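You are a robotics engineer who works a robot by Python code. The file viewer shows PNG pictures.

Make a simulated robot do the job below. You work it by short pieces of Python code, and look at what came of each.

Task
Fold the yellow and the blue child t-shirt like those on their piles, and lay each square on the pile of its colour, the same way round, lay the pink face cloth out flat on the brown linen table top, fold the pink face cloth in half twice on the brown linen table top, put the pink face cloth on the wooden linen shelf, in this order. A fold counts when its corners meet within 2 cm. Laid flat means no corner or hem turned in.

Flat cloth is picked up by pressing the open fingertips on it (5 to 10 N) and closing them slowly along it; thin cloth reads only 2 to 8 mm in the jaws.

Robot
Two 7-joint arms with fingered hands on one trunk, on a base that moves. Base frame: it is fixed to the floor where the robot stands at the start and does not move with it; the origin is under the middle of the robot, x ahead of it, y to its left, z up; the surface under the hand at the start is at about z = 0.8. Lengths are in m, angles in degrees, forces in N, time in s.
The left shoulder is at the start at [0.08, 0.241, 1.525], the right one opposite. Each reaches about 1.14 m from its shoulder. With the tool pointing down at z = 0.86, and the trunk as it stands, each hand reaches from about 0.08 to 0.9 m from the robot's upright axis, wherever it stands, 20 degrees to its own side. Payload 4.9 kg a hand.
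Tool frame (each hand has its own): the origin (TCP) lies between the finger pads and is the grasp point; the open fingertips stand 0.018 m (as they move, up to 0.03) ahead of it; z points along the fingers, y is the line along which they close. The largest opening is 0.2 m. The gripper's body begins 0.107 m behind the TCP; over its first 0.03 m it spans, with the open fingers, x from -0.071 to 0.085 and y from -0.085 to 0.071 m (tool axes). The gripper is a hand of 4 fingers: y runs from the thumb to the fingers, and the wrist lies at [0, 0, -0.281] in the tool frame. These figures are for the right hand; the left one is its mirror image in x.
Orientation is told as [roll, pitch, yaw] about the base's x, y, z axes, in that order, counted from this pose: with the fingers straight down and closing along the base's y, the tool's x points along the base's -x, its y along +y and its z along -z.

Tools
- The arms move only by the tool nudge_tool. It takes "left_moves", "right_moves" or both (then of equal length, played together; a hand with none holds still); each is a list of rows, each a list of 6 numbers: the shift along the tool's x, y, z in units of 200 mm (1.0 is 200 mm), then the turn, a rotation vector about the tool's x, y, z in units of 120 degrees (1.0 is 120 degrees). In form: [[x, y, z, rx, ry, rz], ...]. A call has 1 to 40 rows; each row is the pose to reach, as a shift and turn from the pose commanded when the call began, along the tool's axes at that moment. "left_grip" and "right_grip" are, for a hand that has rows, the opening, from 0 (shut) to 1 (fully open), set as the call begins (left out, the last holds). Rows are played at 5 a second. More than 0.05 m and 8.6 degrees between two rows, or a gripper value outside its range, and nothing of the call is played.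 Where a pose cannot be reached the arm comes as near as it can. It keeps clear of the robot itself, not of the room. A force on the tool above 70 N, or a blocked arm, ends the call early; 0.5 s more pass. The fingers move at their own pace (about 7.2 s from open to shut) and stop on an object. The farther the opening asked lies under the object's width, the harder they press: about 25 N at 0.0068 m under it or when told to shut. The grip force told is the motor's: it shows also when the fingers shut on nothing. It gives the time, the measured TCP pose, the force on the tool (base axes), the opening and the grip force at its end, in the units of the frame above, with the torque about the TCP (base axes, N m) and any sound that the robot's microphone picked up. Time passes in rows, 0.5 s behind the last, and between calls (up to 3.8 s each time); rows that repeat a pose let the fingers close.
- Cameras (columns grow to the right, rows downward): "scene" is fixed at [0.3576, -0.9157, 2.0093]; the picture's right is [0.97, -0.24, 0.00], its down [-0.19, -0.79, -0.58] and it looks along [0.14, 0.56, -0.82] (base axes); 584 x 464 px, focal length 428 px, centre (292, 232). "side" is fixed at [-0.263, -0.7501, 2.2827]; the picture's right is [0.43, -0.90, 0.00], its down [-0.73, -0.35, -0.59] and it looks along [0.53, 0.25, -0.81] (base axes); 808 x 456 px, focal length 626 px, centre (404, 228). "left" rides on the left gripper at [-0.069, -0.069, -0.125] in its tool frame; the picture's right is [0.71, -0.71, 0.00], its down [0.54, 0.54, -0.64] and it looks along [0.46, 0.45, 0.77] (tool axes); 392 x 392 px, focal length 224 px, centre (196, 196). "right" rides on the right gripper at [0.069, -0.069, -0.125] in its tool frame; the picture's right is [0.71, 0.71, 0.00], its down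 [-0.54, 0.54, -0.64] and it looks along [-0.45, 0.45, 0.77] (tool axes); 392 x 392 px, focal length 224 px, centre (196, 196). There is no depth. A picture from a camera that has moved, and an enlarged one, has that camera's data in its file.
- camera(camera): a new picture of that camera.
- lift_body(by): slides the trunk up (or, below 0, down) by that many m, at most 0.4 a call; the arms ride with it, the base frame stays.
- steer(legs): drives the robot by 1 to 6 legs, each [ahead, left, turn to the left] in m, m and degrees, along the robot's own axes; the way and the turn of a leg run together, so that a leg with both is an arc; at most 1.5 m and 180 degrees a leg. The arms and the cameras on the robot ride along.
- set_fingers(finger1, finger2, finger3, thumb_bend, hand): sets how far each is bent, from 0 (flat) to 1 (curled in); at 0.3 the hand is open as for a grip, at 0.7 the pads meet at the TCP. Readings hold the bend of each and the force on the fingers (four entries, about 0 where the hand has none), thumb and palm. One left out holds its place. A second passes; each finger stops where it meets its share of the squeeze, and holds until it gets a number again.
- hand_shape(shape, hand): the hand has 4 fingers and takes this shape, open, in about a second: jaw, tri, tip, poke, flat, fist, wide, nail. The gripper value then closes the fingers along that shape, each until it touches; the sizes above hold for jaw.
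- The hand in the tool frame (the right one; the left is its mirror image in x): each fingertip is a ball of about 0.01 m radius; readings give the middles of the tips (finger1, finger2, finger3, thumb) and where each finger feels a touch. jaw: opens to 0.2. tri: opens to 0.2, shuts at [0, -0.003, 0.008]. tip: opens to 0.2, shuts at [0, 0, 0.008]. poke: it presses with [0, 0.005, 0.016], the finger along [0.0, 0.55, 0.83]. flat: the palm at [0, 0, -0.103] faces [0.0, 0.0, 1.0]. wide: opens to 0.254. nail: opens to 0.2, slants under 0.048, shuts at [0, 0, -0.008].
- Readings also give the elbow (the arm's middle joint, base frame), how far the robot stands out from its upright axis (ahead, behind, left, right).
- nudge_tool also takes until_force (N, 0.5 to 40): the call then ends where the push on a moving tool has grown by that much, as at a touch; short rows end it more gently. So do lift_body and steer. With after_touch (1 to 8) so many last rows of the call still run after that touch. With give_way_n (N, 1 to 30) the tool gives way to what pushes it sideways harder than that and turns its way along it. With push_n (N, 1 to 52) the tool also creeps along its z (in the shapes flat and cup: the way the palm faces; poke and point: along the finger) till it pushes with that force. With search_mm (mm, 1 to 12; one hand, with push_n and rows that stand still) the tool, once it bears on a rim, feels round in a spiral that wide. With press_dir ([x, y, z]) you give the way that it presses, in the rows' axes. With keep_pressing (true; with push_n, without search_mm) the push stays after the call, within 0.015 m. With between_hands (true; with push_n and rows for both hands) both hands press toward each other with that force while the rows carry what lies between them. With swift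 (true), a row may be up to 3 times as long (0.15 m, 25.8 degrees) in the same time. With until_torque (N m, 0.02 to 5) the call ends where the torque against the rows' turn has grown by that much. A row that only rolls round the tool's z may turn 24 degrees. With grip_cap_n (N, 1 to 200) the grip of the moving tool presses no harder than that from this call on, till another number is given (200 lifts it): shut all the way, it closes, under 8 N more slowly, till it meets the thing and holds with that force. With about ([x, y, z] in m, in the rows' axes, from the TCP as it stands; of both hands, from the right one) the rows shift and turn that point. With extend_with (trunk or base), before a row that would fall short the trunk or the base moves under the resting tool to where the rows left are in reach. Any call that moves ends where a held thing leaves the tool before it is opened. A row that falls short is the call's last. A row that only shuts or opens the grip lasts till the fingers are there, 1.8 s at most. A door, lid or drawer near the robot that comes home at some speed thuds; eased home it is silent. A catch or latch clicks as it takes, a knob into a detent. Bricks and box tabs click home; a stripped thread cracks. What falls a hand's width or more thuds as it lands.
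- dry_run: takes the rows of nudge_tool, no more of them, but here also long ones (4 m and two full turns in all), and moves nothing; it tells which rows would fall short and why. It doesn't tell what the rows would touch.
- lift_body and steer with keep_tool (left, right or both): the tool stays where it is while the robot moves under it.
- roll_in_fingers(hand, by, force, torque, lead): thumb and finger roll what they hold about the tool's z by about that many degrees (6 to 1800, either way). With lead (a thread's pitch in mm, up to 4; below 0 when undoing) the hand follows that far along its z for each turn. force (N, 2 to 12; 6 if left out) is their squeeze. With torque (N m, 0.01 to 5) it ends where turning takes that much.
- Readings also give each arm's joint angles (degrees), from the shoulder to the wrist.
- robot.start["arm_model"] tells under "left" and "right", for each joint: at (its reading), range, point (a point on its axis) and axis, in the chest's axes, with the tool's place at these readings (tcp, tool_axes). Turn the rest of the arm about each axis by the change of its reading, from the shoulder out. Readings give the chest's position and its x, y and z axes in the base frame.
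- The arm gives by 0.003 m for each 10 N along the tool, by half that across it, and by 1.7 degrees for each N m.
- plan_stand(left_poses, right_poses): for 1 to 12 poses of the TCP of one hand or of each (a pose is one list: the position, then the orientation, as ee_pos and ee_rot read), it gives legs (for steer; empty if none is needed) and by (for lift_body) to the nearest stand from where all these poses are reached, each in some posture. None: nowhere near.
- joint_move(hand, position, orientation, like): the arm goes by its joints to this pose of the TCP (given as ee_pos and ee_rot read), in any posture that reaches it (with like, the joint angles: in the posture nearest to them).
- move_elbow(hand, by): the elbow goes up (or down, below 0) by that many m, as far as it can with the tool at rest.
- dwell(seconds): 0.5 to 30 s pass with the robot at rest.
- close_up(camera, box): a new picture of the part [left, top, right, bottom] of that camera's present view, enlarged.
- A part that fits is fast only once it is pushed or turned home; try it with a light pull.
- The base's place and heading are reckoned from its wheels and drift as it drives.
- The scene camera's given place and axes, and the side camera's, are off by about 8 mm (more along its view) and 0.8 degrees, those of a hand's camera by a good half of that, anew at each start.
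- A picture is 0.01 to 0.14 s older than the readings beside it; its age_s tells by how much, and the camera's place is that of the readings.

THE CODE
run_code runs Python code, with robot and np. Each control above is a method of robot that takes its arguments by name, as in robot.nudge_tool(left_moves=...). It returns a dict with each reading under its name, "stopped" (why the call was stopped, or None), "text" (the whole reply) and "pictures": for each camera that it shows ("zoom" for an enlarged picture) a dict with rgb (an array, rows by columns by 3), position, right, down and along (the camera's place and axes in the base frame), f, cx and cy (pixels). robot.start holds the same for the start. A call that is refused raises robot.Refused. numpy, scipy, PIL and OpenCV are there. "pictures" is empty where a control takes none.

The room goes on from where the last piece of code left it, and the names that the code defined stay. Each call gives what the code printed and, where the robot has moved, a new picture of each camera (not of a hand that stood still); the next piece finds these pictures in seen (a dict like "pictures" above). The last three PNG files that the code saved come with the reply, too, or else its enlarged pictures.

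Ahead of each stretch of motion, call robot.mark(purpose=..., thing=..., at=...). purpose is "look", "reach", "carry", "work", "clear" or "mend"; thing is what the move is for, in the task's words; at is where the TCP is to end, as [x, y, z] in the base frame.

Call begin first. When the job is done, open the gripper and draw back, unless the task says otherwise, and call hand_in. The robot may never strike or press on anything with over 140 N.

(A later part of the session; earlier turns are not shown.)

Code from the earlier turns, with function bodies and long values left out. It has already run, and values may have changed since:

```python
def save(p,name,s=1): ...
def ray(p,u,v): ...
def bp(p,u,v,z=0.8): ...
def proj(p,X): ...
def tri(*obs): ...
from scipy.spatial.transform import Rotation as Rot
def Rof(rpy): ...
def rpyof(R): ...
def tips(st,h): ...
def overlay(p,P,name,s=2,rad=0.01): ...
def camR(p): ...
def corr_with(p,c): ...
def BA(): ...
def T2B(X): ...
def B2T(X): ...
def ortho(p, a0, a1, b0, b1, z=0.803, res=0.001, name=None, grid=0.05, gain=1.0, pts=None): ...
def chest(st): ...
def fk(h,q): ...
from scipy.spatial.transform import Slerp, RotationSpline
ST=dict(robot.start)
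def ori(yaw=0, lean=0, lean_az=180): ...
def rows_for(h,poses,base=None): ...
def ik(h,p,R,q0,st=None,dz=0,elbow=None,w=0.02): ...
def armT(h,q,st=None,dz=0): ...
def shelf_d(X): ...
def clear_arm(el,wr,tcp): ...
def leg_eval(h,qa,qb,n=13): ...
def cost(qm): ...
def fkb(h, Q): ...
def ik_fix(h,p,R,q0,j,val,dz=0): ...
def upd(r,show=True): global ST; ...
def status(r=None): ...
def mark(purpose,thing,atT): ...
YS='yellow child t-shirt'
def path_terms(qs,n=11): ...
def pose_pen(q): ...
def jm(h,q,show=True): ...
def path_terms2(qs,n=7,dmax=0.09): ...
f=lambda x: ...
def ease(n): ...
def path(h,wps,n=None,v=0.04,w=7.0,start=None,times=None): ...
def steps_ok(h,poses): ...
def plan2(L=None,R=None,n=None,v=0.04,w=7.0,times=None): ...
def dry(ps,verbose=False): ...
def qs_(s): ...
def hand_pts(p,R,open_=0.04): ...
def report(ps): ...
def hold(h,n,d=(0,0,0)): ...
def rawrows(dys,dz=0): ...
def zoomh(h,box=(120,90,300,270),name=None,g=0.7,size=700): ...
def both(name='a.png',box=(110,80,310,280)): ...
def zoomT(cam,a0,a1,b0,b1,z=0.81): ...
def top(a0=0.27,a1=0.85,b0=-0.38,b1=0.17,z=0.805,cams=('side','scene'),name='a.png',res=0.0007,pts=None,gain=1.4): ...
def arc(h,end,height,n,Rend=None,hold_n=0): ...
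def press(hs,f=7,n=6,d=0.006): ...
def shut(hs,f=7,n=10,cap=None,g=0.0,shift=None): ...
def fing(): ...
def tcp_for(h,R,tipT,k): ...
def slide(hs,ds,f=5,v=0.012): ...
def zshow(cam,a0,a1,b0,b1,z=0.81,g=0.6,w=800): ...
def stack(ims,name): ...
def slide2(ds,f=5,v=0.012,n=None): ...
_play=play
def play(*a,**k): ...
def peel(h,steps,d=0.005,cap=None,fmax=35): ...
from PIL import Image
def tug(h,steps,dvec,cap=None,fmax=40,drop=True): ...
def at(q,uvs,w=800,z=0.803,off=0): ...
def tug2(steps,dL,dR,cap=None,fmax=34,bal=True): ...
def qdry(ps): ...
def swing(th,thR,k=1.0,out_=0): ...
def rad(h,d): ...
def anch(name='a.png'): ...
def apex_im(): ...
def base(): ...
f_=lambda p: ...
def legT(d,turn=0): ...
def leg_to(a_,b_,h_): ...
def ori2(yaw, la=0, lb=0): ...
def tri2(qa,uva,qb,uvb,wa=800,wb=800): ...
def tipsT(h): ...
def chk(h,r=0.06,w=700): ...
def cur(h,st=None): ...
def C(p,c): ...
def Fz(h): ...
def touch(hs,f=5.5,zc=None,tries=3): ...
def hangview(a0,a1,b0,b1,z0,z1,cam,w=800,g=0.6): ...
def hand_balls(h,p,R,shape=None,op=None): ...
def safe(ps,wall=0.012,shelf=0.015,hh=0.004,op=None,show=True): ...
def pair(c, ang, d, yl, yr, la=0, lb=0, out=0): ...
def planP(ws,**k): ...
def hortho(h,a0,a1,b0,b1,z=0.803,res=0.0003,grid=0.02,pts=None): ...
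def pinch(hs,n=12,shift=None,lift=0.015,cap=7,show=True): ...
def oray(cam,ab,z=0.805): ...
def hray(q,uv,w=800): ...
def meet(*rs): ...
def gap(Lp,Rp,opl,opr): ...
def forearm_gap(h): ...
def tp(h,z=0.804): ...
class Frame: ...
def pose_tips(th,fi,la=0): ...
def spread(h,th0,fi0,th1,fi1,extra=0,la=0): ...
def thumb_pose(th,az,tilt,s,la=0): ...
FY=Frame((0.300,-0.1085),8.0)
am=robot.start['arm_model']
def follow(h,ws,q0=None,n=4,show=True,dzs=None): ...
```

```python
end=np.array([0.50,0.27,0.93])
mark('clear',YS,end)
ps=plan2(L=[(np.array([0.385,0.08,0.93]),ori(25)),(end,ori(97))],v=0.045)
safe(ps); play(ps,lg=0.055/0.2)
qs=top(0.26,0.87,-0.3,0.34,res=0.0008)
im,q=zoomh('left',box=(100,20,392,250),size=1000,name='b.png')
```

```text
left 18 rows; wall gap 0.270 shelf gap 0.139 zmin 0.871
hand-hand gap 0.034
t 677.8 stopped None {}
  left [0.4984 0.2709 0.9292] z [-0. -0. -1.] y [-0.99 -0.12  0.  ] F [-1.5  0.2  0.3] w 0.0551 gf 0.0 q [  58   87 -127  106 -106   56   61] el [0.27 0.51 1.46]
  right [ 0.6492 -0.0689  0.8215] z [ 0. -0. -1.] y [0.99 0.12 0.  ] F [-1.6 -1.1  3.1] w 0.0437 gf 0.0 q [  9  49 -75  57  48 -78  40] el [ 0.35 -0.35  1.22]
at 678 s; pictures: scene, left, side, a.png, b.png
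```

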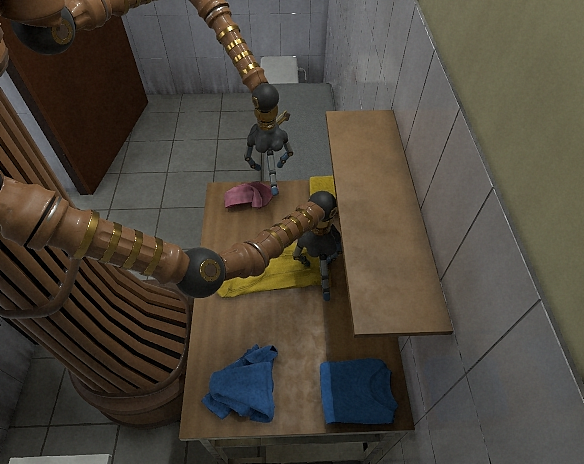

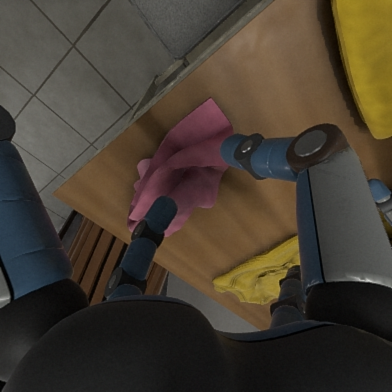

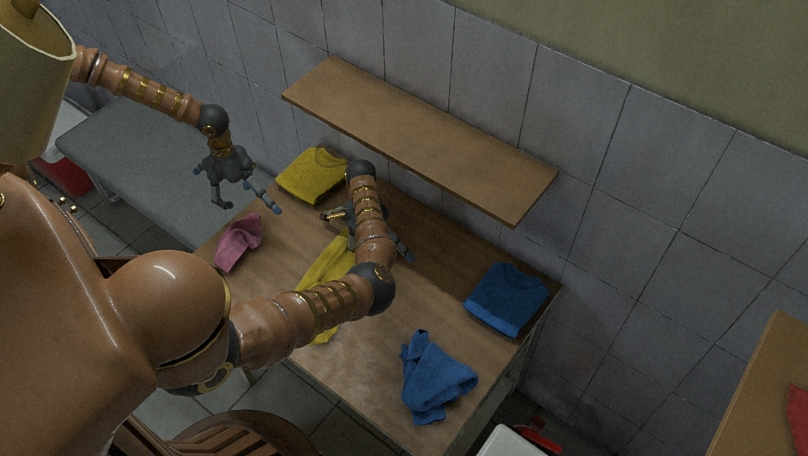

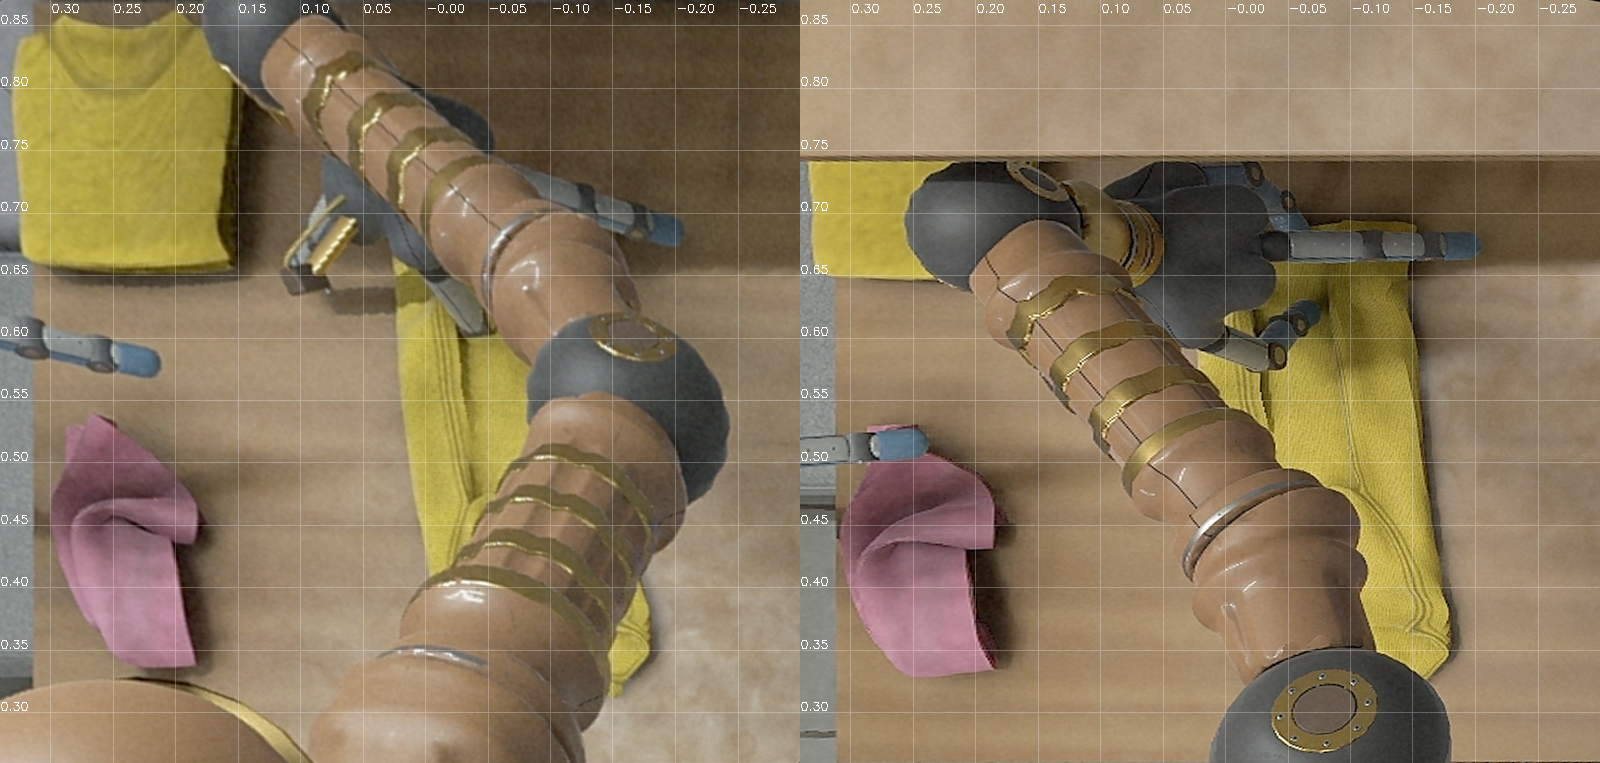

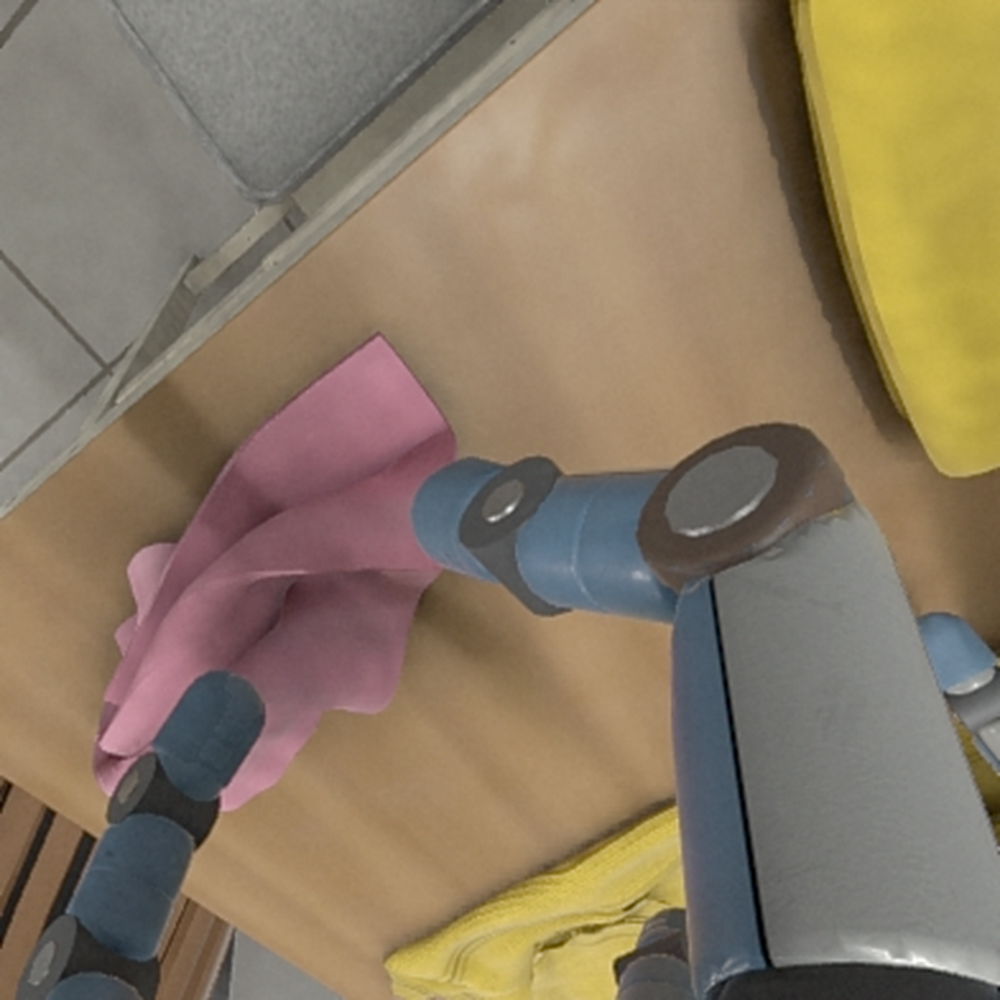

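```python
p,R=cur('right')
mark('reach',YS,p)
pinch(['right'],n=11,shift={'right':-R[:,1]*0.020},lift=0.016)
i2,q2=zoomh('right',box=(20,20,372,372),size=800)
im,q=zshow('scene',0.5,0.75,-0.22,0.06)
stack([i2,im],'a.png')
```

```text
t 680.4 stopped None {}
  left [0.4983 0.2709 0.9292] z [-0. -0. -1.] y [-0.99 -0.12  0.  ] F [-1.4  0.1  0.2] w 0.0551 gf 0.1 q [  58   87 -127  106 -106   56   61] el [0.27 0.51 1.46]
  right [ 0.6302 -0.071   0.8226] z [ 0. -0. -1.] y [0.99 0.12 0.  ] F [ 0.6 -0.5  3.7] w 0.0 gf 7.1 q [ 12  47 -76  62  46 -80  42] el [ 0.34 -0.36  1.2 ]
  left ff [0.1, 0.0, 0.0, 0.1, 0.1, 0.1] tips [[-145, 1, -13], [0, 37, 8], [143, 1, -10], [0, -37, 8]]
  right ff [0.0, 0.1, 0.1, 0.1, 0.1, 0.1] tips [[134, -1, -4], [0, 11, 9], [-127, 0, 2], [0, -10, 10]]
t 682.0 stopped None {}
  left [0.4984 0.2709 0.9292] z [-0. -0. -1.] y [-0.99 -0.12  0.  ] F [-1.4  0.2  0.3] w 0.0551 gf 0.1 q [  58   87 -127  106 -106   56   61] el [0.27 0.51 1.46]
  right [ 0.6298 -0.0723  0.837 ] z [ 0. -0. -1.] y [0.99 0.12 0.  ] F [-1.   0.3 -1. ] w 0.0 gf 7.2 q [ 13  47 -76  65  46 -82  43] el [ 0.34 -0.37  1.2 ]
at 682 s; pictures: scene, right, side, a.png
```

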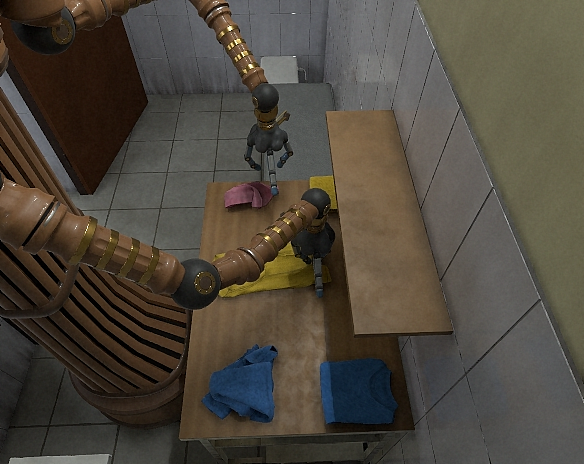

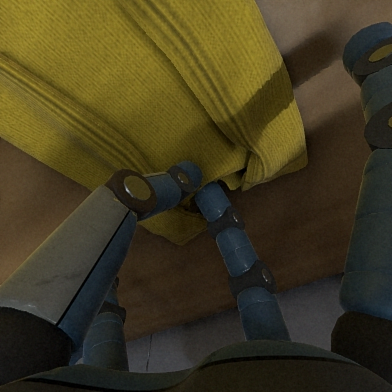

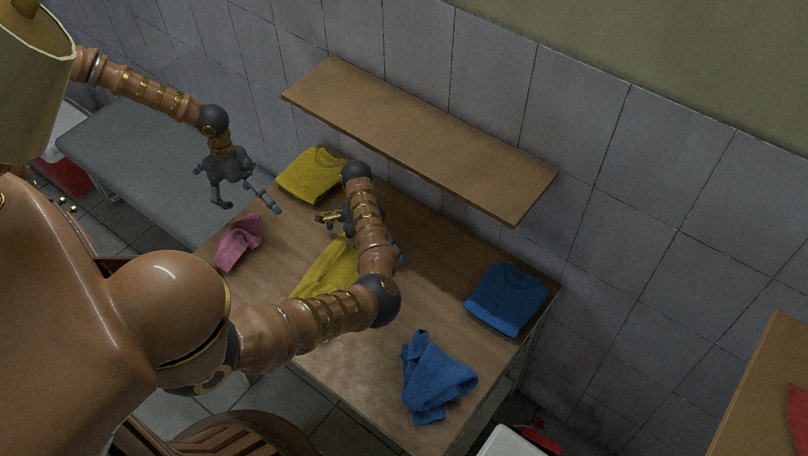

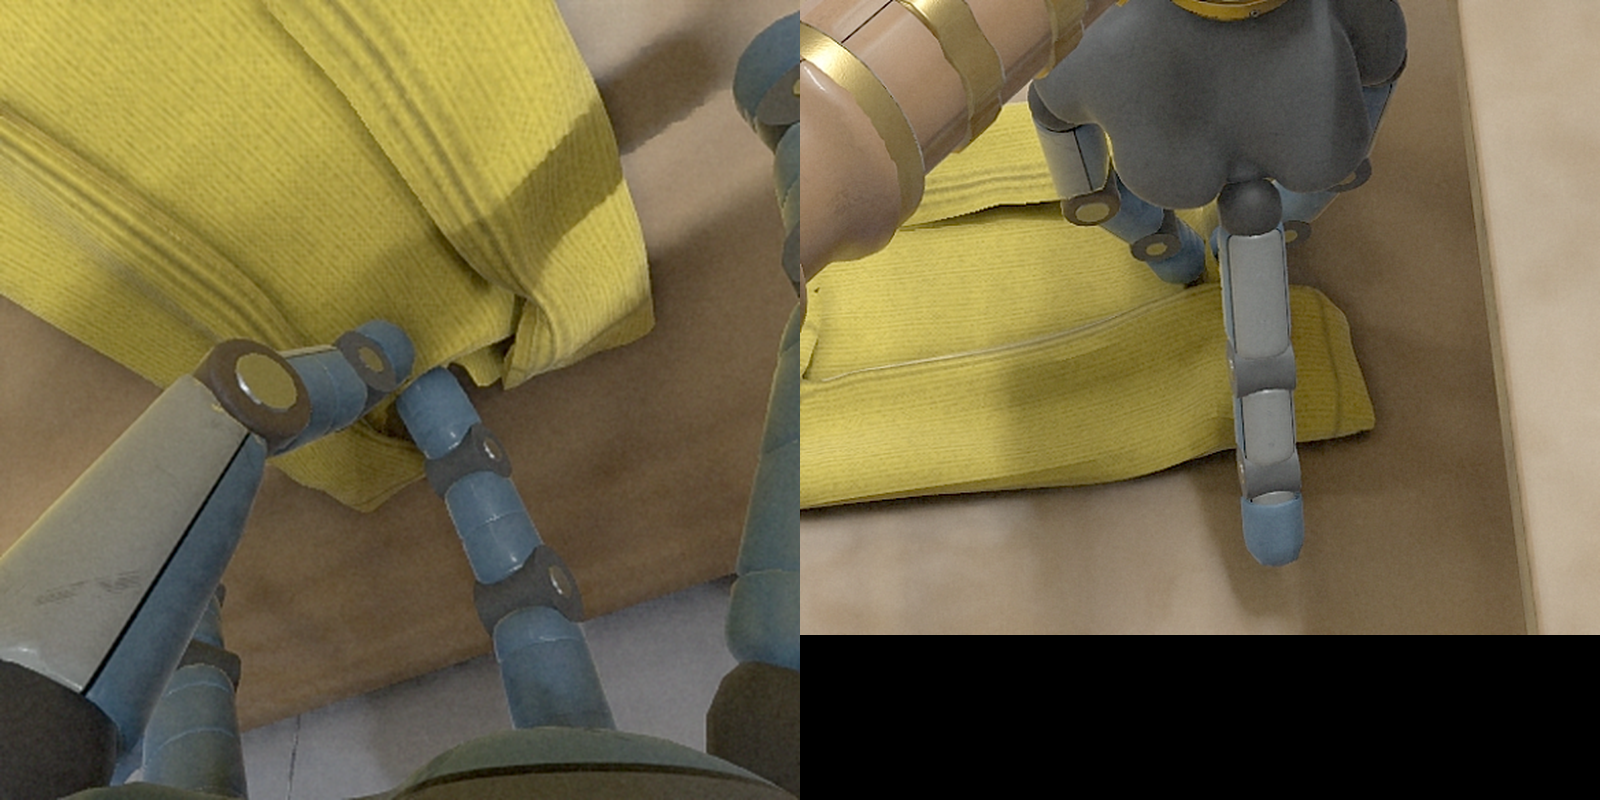

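```python
p,R=cur('right'); print(FY.S(p))
Rn=ori(-82)
ws=[(FY.T(-0.008,0.295,0.880),Rn),(FY.T(-0.005,0.245,0.912),Rn),(FY.T(-0.003,0.175,0.922),Rn)]
mark('work',YS,FY.T(0,0.066,0.835))
ps=plan2(R=ws,v=0.022)
safe(ps); play(ps)
i2,q2=zoomh('right',box=(20,20,372,372),size=700)
im,q=hangview(0.28,0.66,-0.22,0.06,0.8,0.93,'scene',w=700)
i3,q3=zoomh('left',box=(190,170,380,360),size=700)
stack([i2,im,i3],'a.png')
```

```text
[-0.01    0.3317]
right 11 rows; wall gap 0.164 shelf gap 0.029 zmin 0.828
hand-hand gap 0.043
t 684.6 stopped None {}
  left [0.4982 0.271  0.9293] z [-0. -0. -1.] y [-0.99 -0.12  0.  ] F [-1.3  0.1  0.2] w 0.0551 gf 0.1 q [  58   87 -127  106 -105   56   61] el [0.27 0.51 1.46]
  right [ 0.4729 -0.0875  0.9227] z [-0.01  0.   -1.  ] y [ 0.99  0.14 -0.01] F [0.4 0.5 0.4] w 0.0 gf 6.9 q [  33   40  -88  103   41 -101   56] el [ 0.27 -0.45  1.16]
at 685 s; pictures: scene, right, side
```

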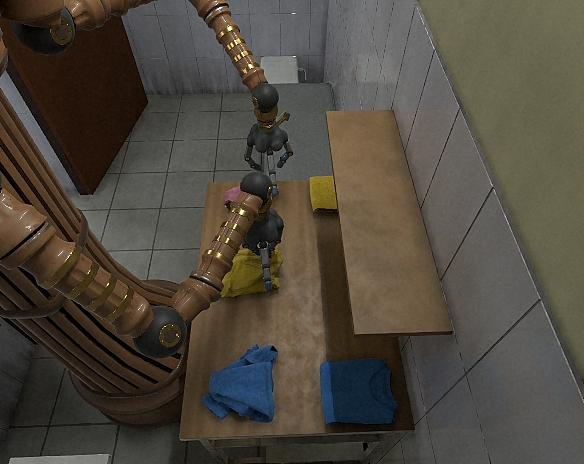

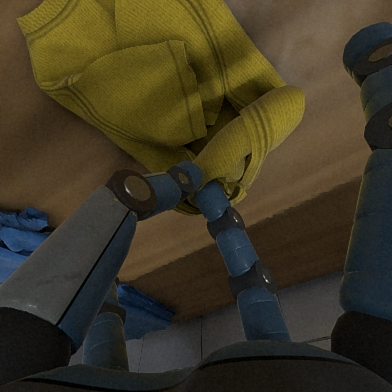

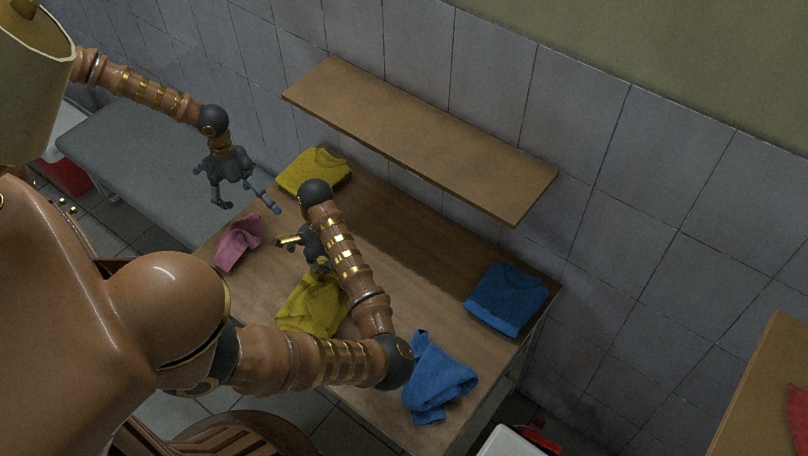

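```python
i2,q2=zoomh('right',box=(0,0,320,260),size=900)
im,q=hangview(0.28,0.58,-0.2,0.04,0.8,0.93,'scene',w=800)
im2,qq=hangview(0.28,0.58,-0.2,0.04,0.8,0.93,'side',w=800)
i3,q3=zoomh('left',box=(190,170,380,360),size=700)
stack([i2,i3],'a.png'); stack([im,im2],'b.png')
```

```text
at 685 s; pictures: a.png, b.png
```

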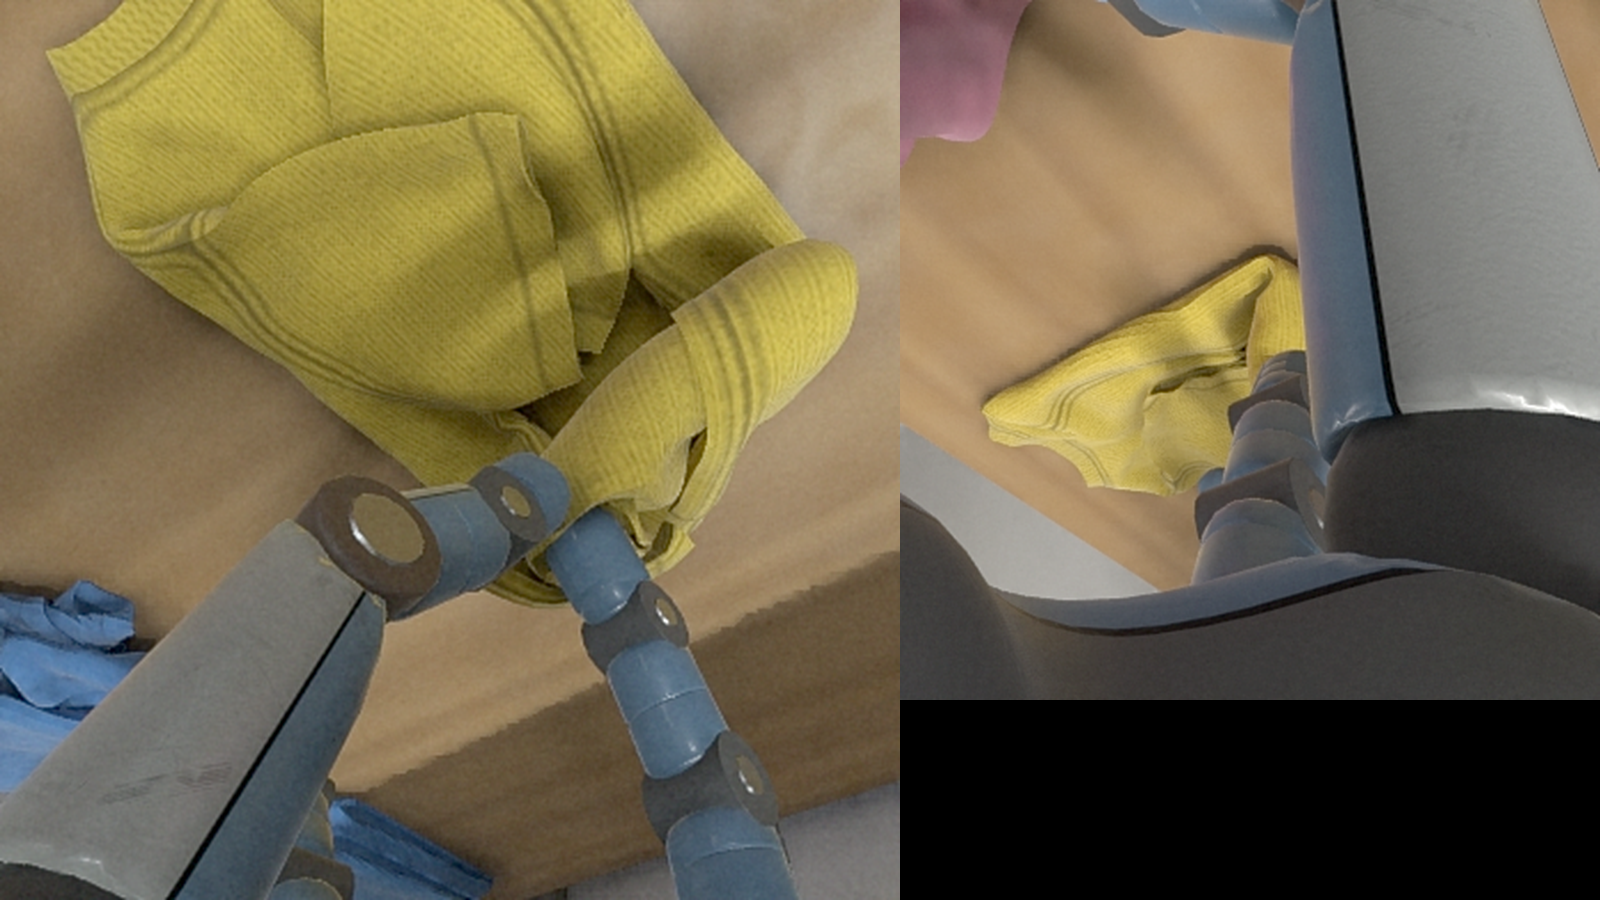

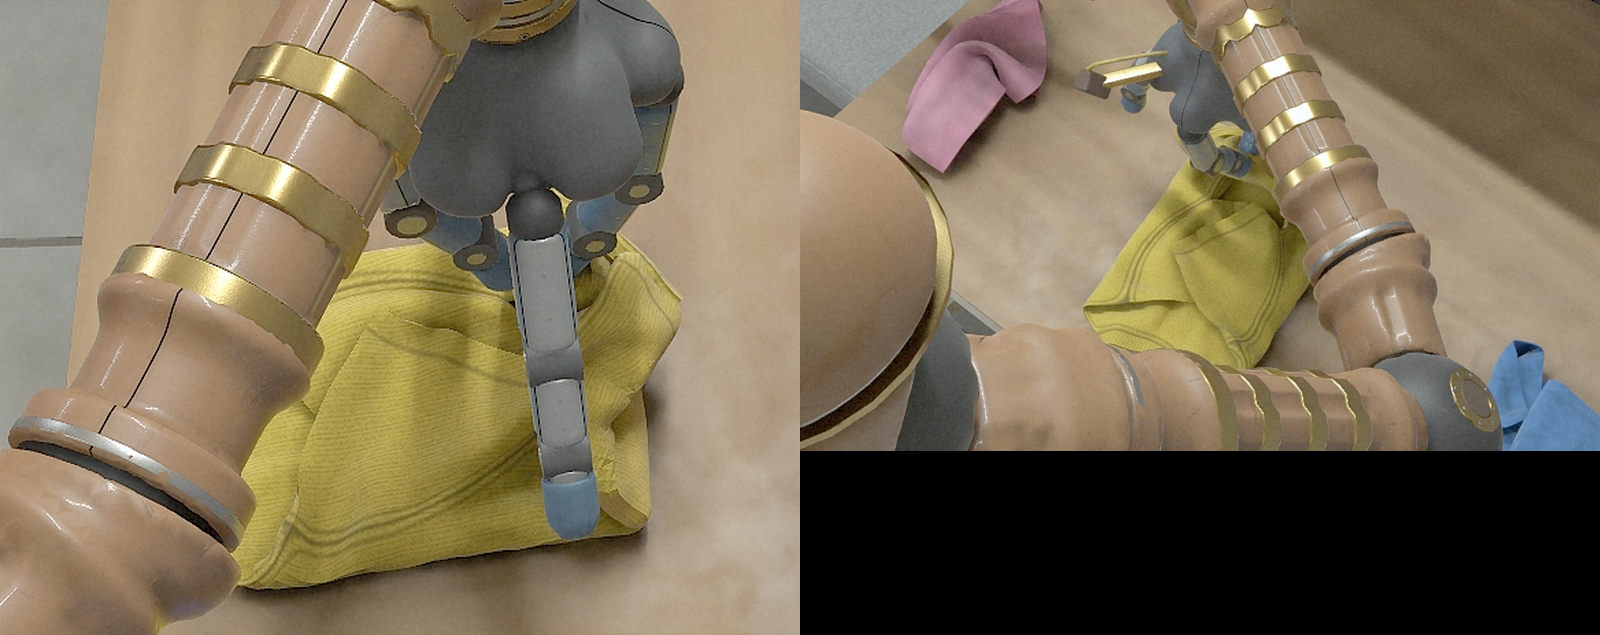

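```python
Rn=ori(-81)
ws=[(FY.T(-0.002,0.125,0.905),Rn),(FY.T(0.0,0.085,0.872),Rn),(FY.T(0.0,0.066,0.842),Rn)]
ps=plan2(R=ws,v=0.03)
safe(ps); play(ps)
i2,q2=zoomh('right',box=(20,20,372,372),size=800)
im,q=hangview(0.28,0.56,-0.2,0.04,0.8,0.86,'scene',w=800)
im2,qq=hangview(0.28,0.56,-0.2,0.04,0.8,0.86,'side',w=800)
i3,q3=zoomh('left',box=(190,170,380,360),size=700)
stack([i2,i3],'a.png'); stack([im,im2],'b.png')
```

```text
right 6 rows; wall gap 0.331 shelf gap 0.174 zmin 0.824
hand-hand gap 0.089
t 686.7 stopped None {}
  left [0.4984 0.2709 0.9291] z [-0. -0. -1.] y [-0.99 -0.12  0.  ] F [-0.6 -0.3  0.7] w 0.0551 gf 0.1 q [  58   87 -127  106 -105   56   61] el [0.27 0.51 1.46]
  right [ 0.3662 -0.0991  0.8418] z [ 0. -0. -1.] y [0.99 0.15 0.  ] F [0.5 0.9 1.5] w 0.0 gf 6.9 q [  49   33 -110  109   30  -96   59] el [ 0.18 -0.48  1.12]
at 687 s; pictures: scene, right, side, a.png, b.png
```

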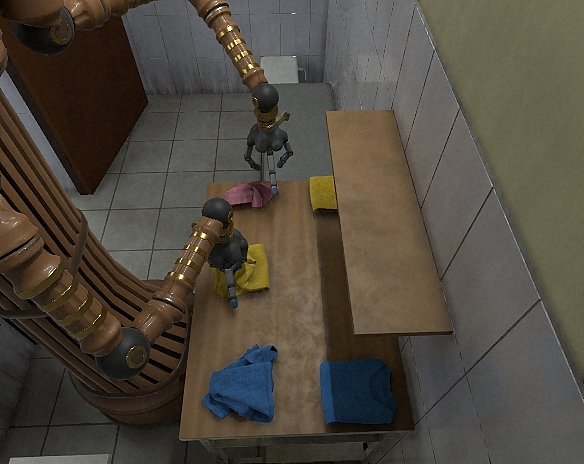

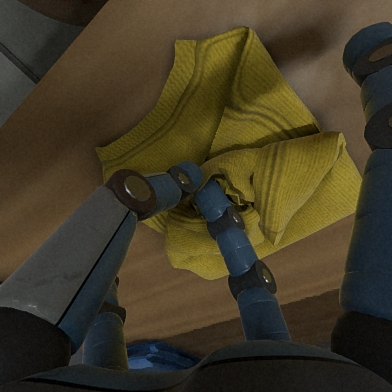

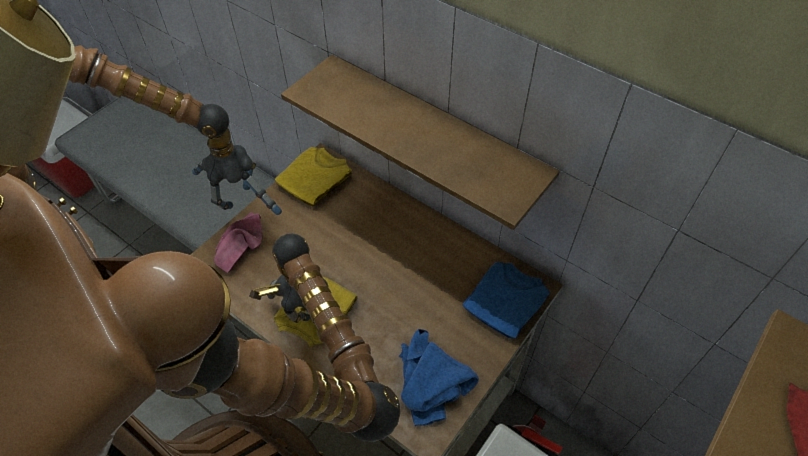

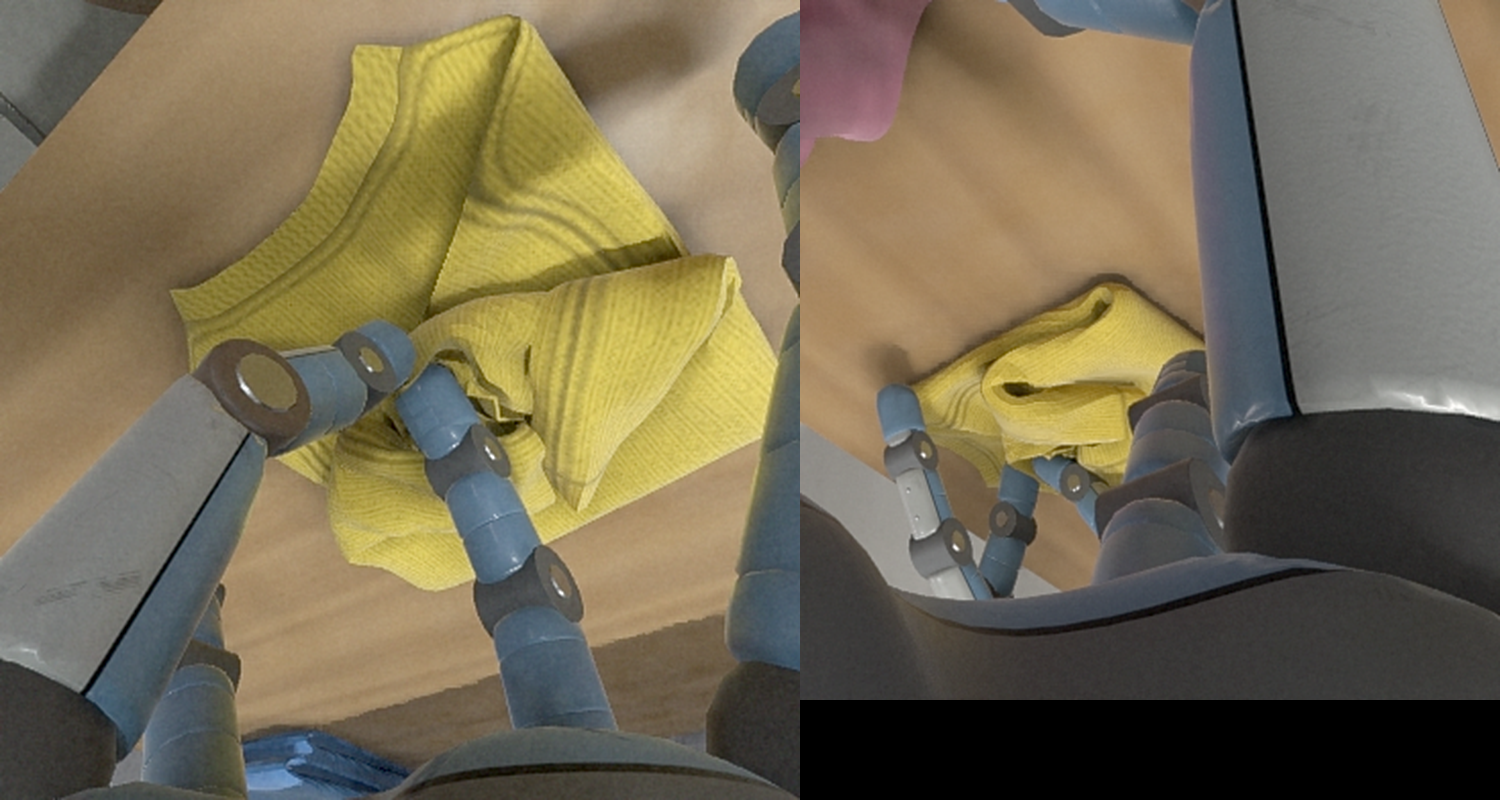

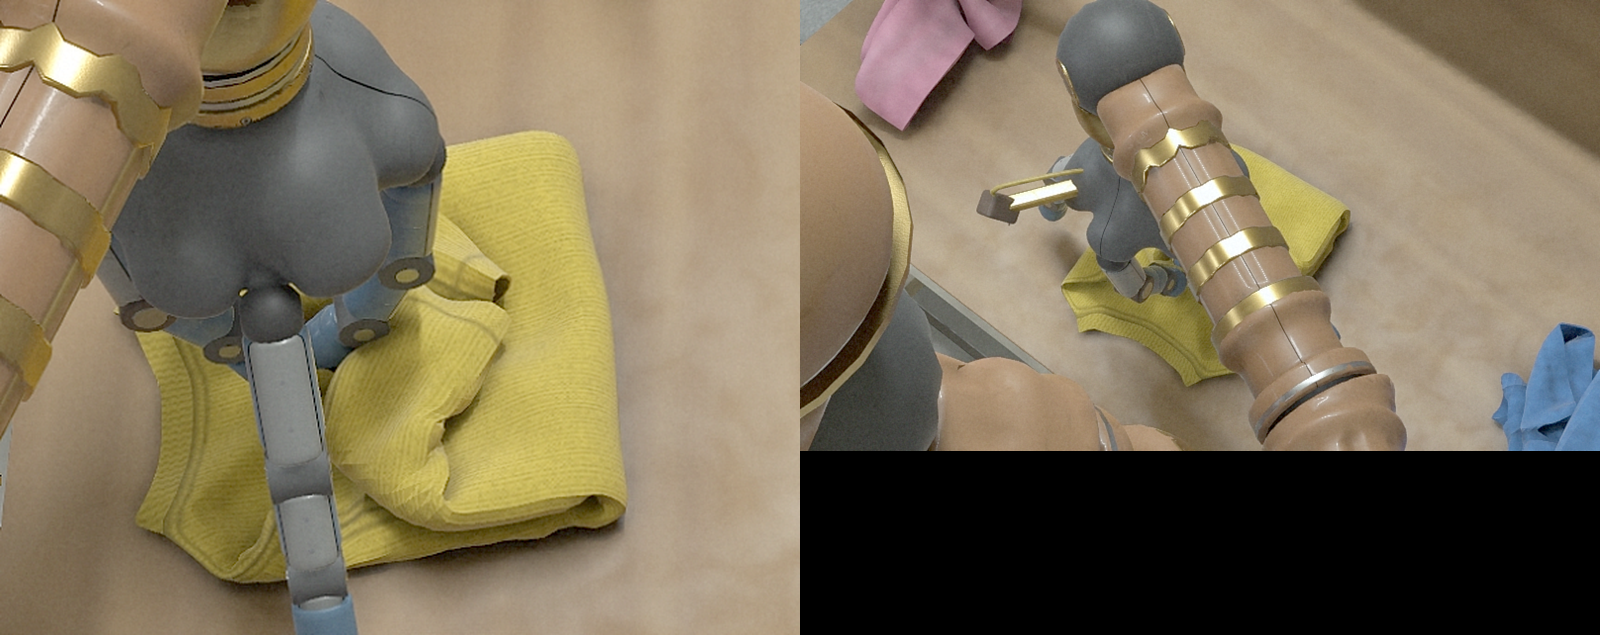

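```python
qs=top(0.27,0.55,-0.23,0.05,z=0.812,res=0.00035,name='a.png',pts=tp('right',0.834))
Image.fromarray(hortho('right',0.27,0.55,-0.23,0.05,z=0.812,res=0.00035)).save('b.png')
print(tipsT('right').round(3))
```

```text
[[ 0.349  0.014  0.837]
 [ 0.377 -0.098  0.832]
 [ 0.386 -0.226  0.842]
 [ 0.357 -0.1    0.832]]
at 687 s; pictures: a.png, b.png
```

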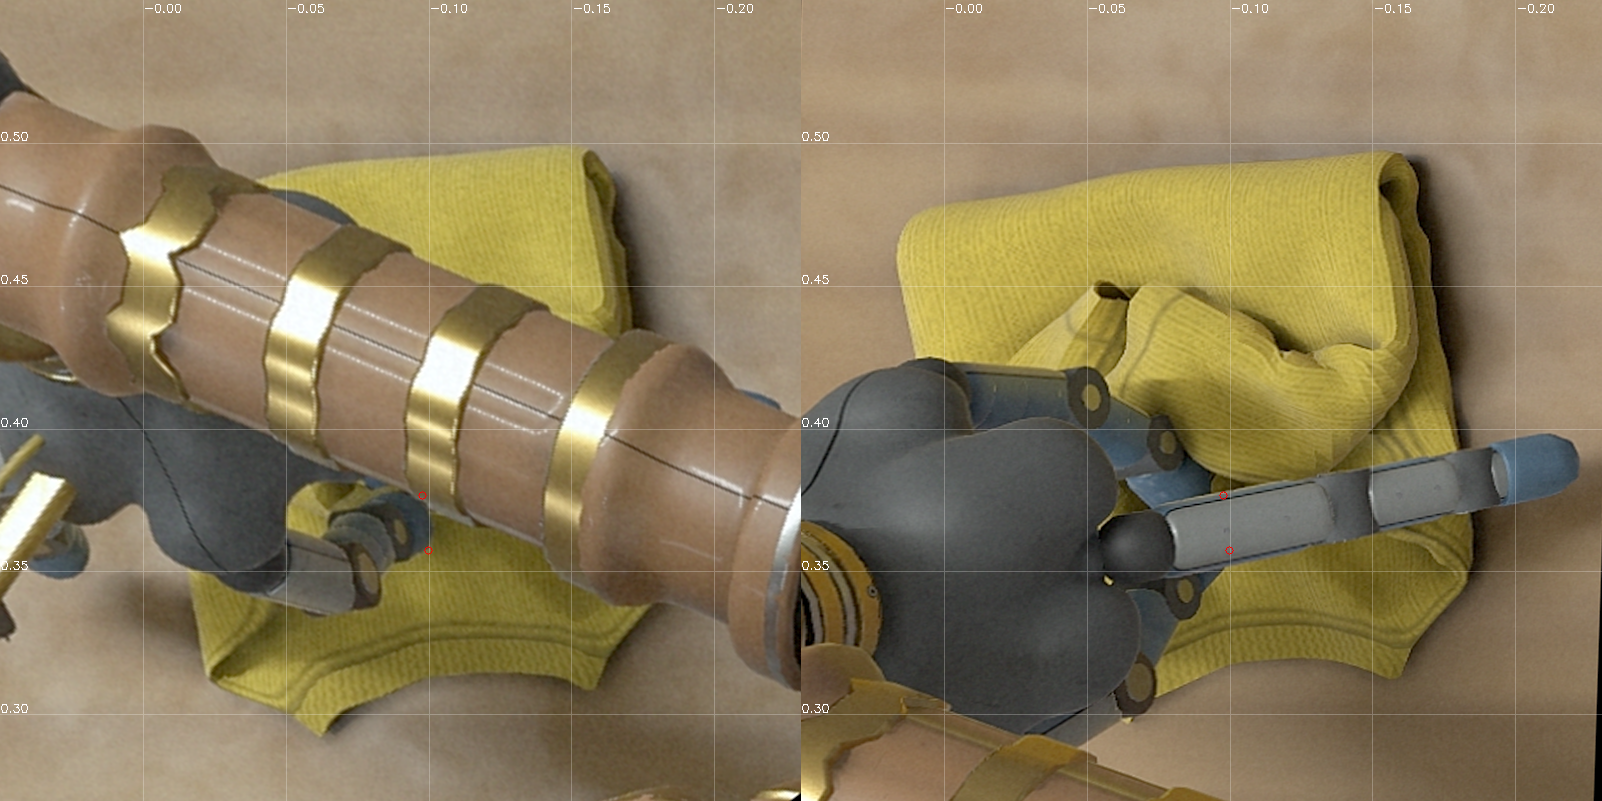

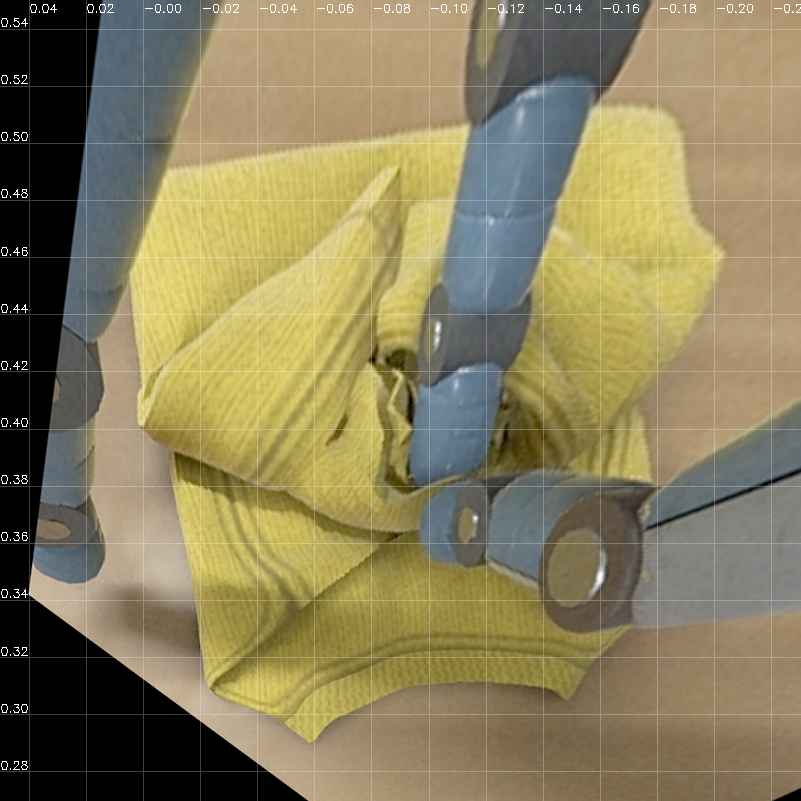

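```python
p,R=cur('right')
mark('work',YS,FY.T(0.0,0.12,0.89))
ps={'right':[(p+[-0.002,0,0],R),(p+[-0.005,0,0],R),(p+[-0.008,0,0.001],R),(p+[-0.011,0,0.006],R),(p+[-0.012,0,0.016],R),(p+[-0.010,0,0.030],R),(p+[0.0,0.002,0.044],R),(p+[0.02,0.006,0.052],R),(p+[0.04,0.010,0.054],R),(p+[0.05,0.012,0.054],R)]}
r=_play(ps,rg_=0.03/0.2)
qs=top(0.27,0.55,-0.23,0.05,z=0.82,res=0.00035,name='a.png')
i2,q2=zoomh('right',box=(20,20,372,372),size=800)
stack([i2,hortho('right',0.27,0.55,-0.23,0.05,z=0.82,res=0.00035)],'b.png')
```

```text
t 689.1 stopped None {}
  left [0.4984 0.2709 0.9292] z [-0. -0. -1.] y [-0.99 -0.12  0.  ] F [-0.5 -0.3  0.8] w 0.0551 gf 0.1 q [  58   87 -127  106 -106   56   61] el [0.27 0.51 1.46]
  right [ 0.4157 -0.0877  0.8961] z [-0. -0. -1.] y [ 0.99  0.15 -0.  ] F [-2.   0.2 -0.8] w 0.0302 gf 0.2 q [  40   35  -96  108   35 -101   57] el [ 0.22 -0.46  1.13]
at 689 s; pictures: scene, right, side, a.png, b.png
```

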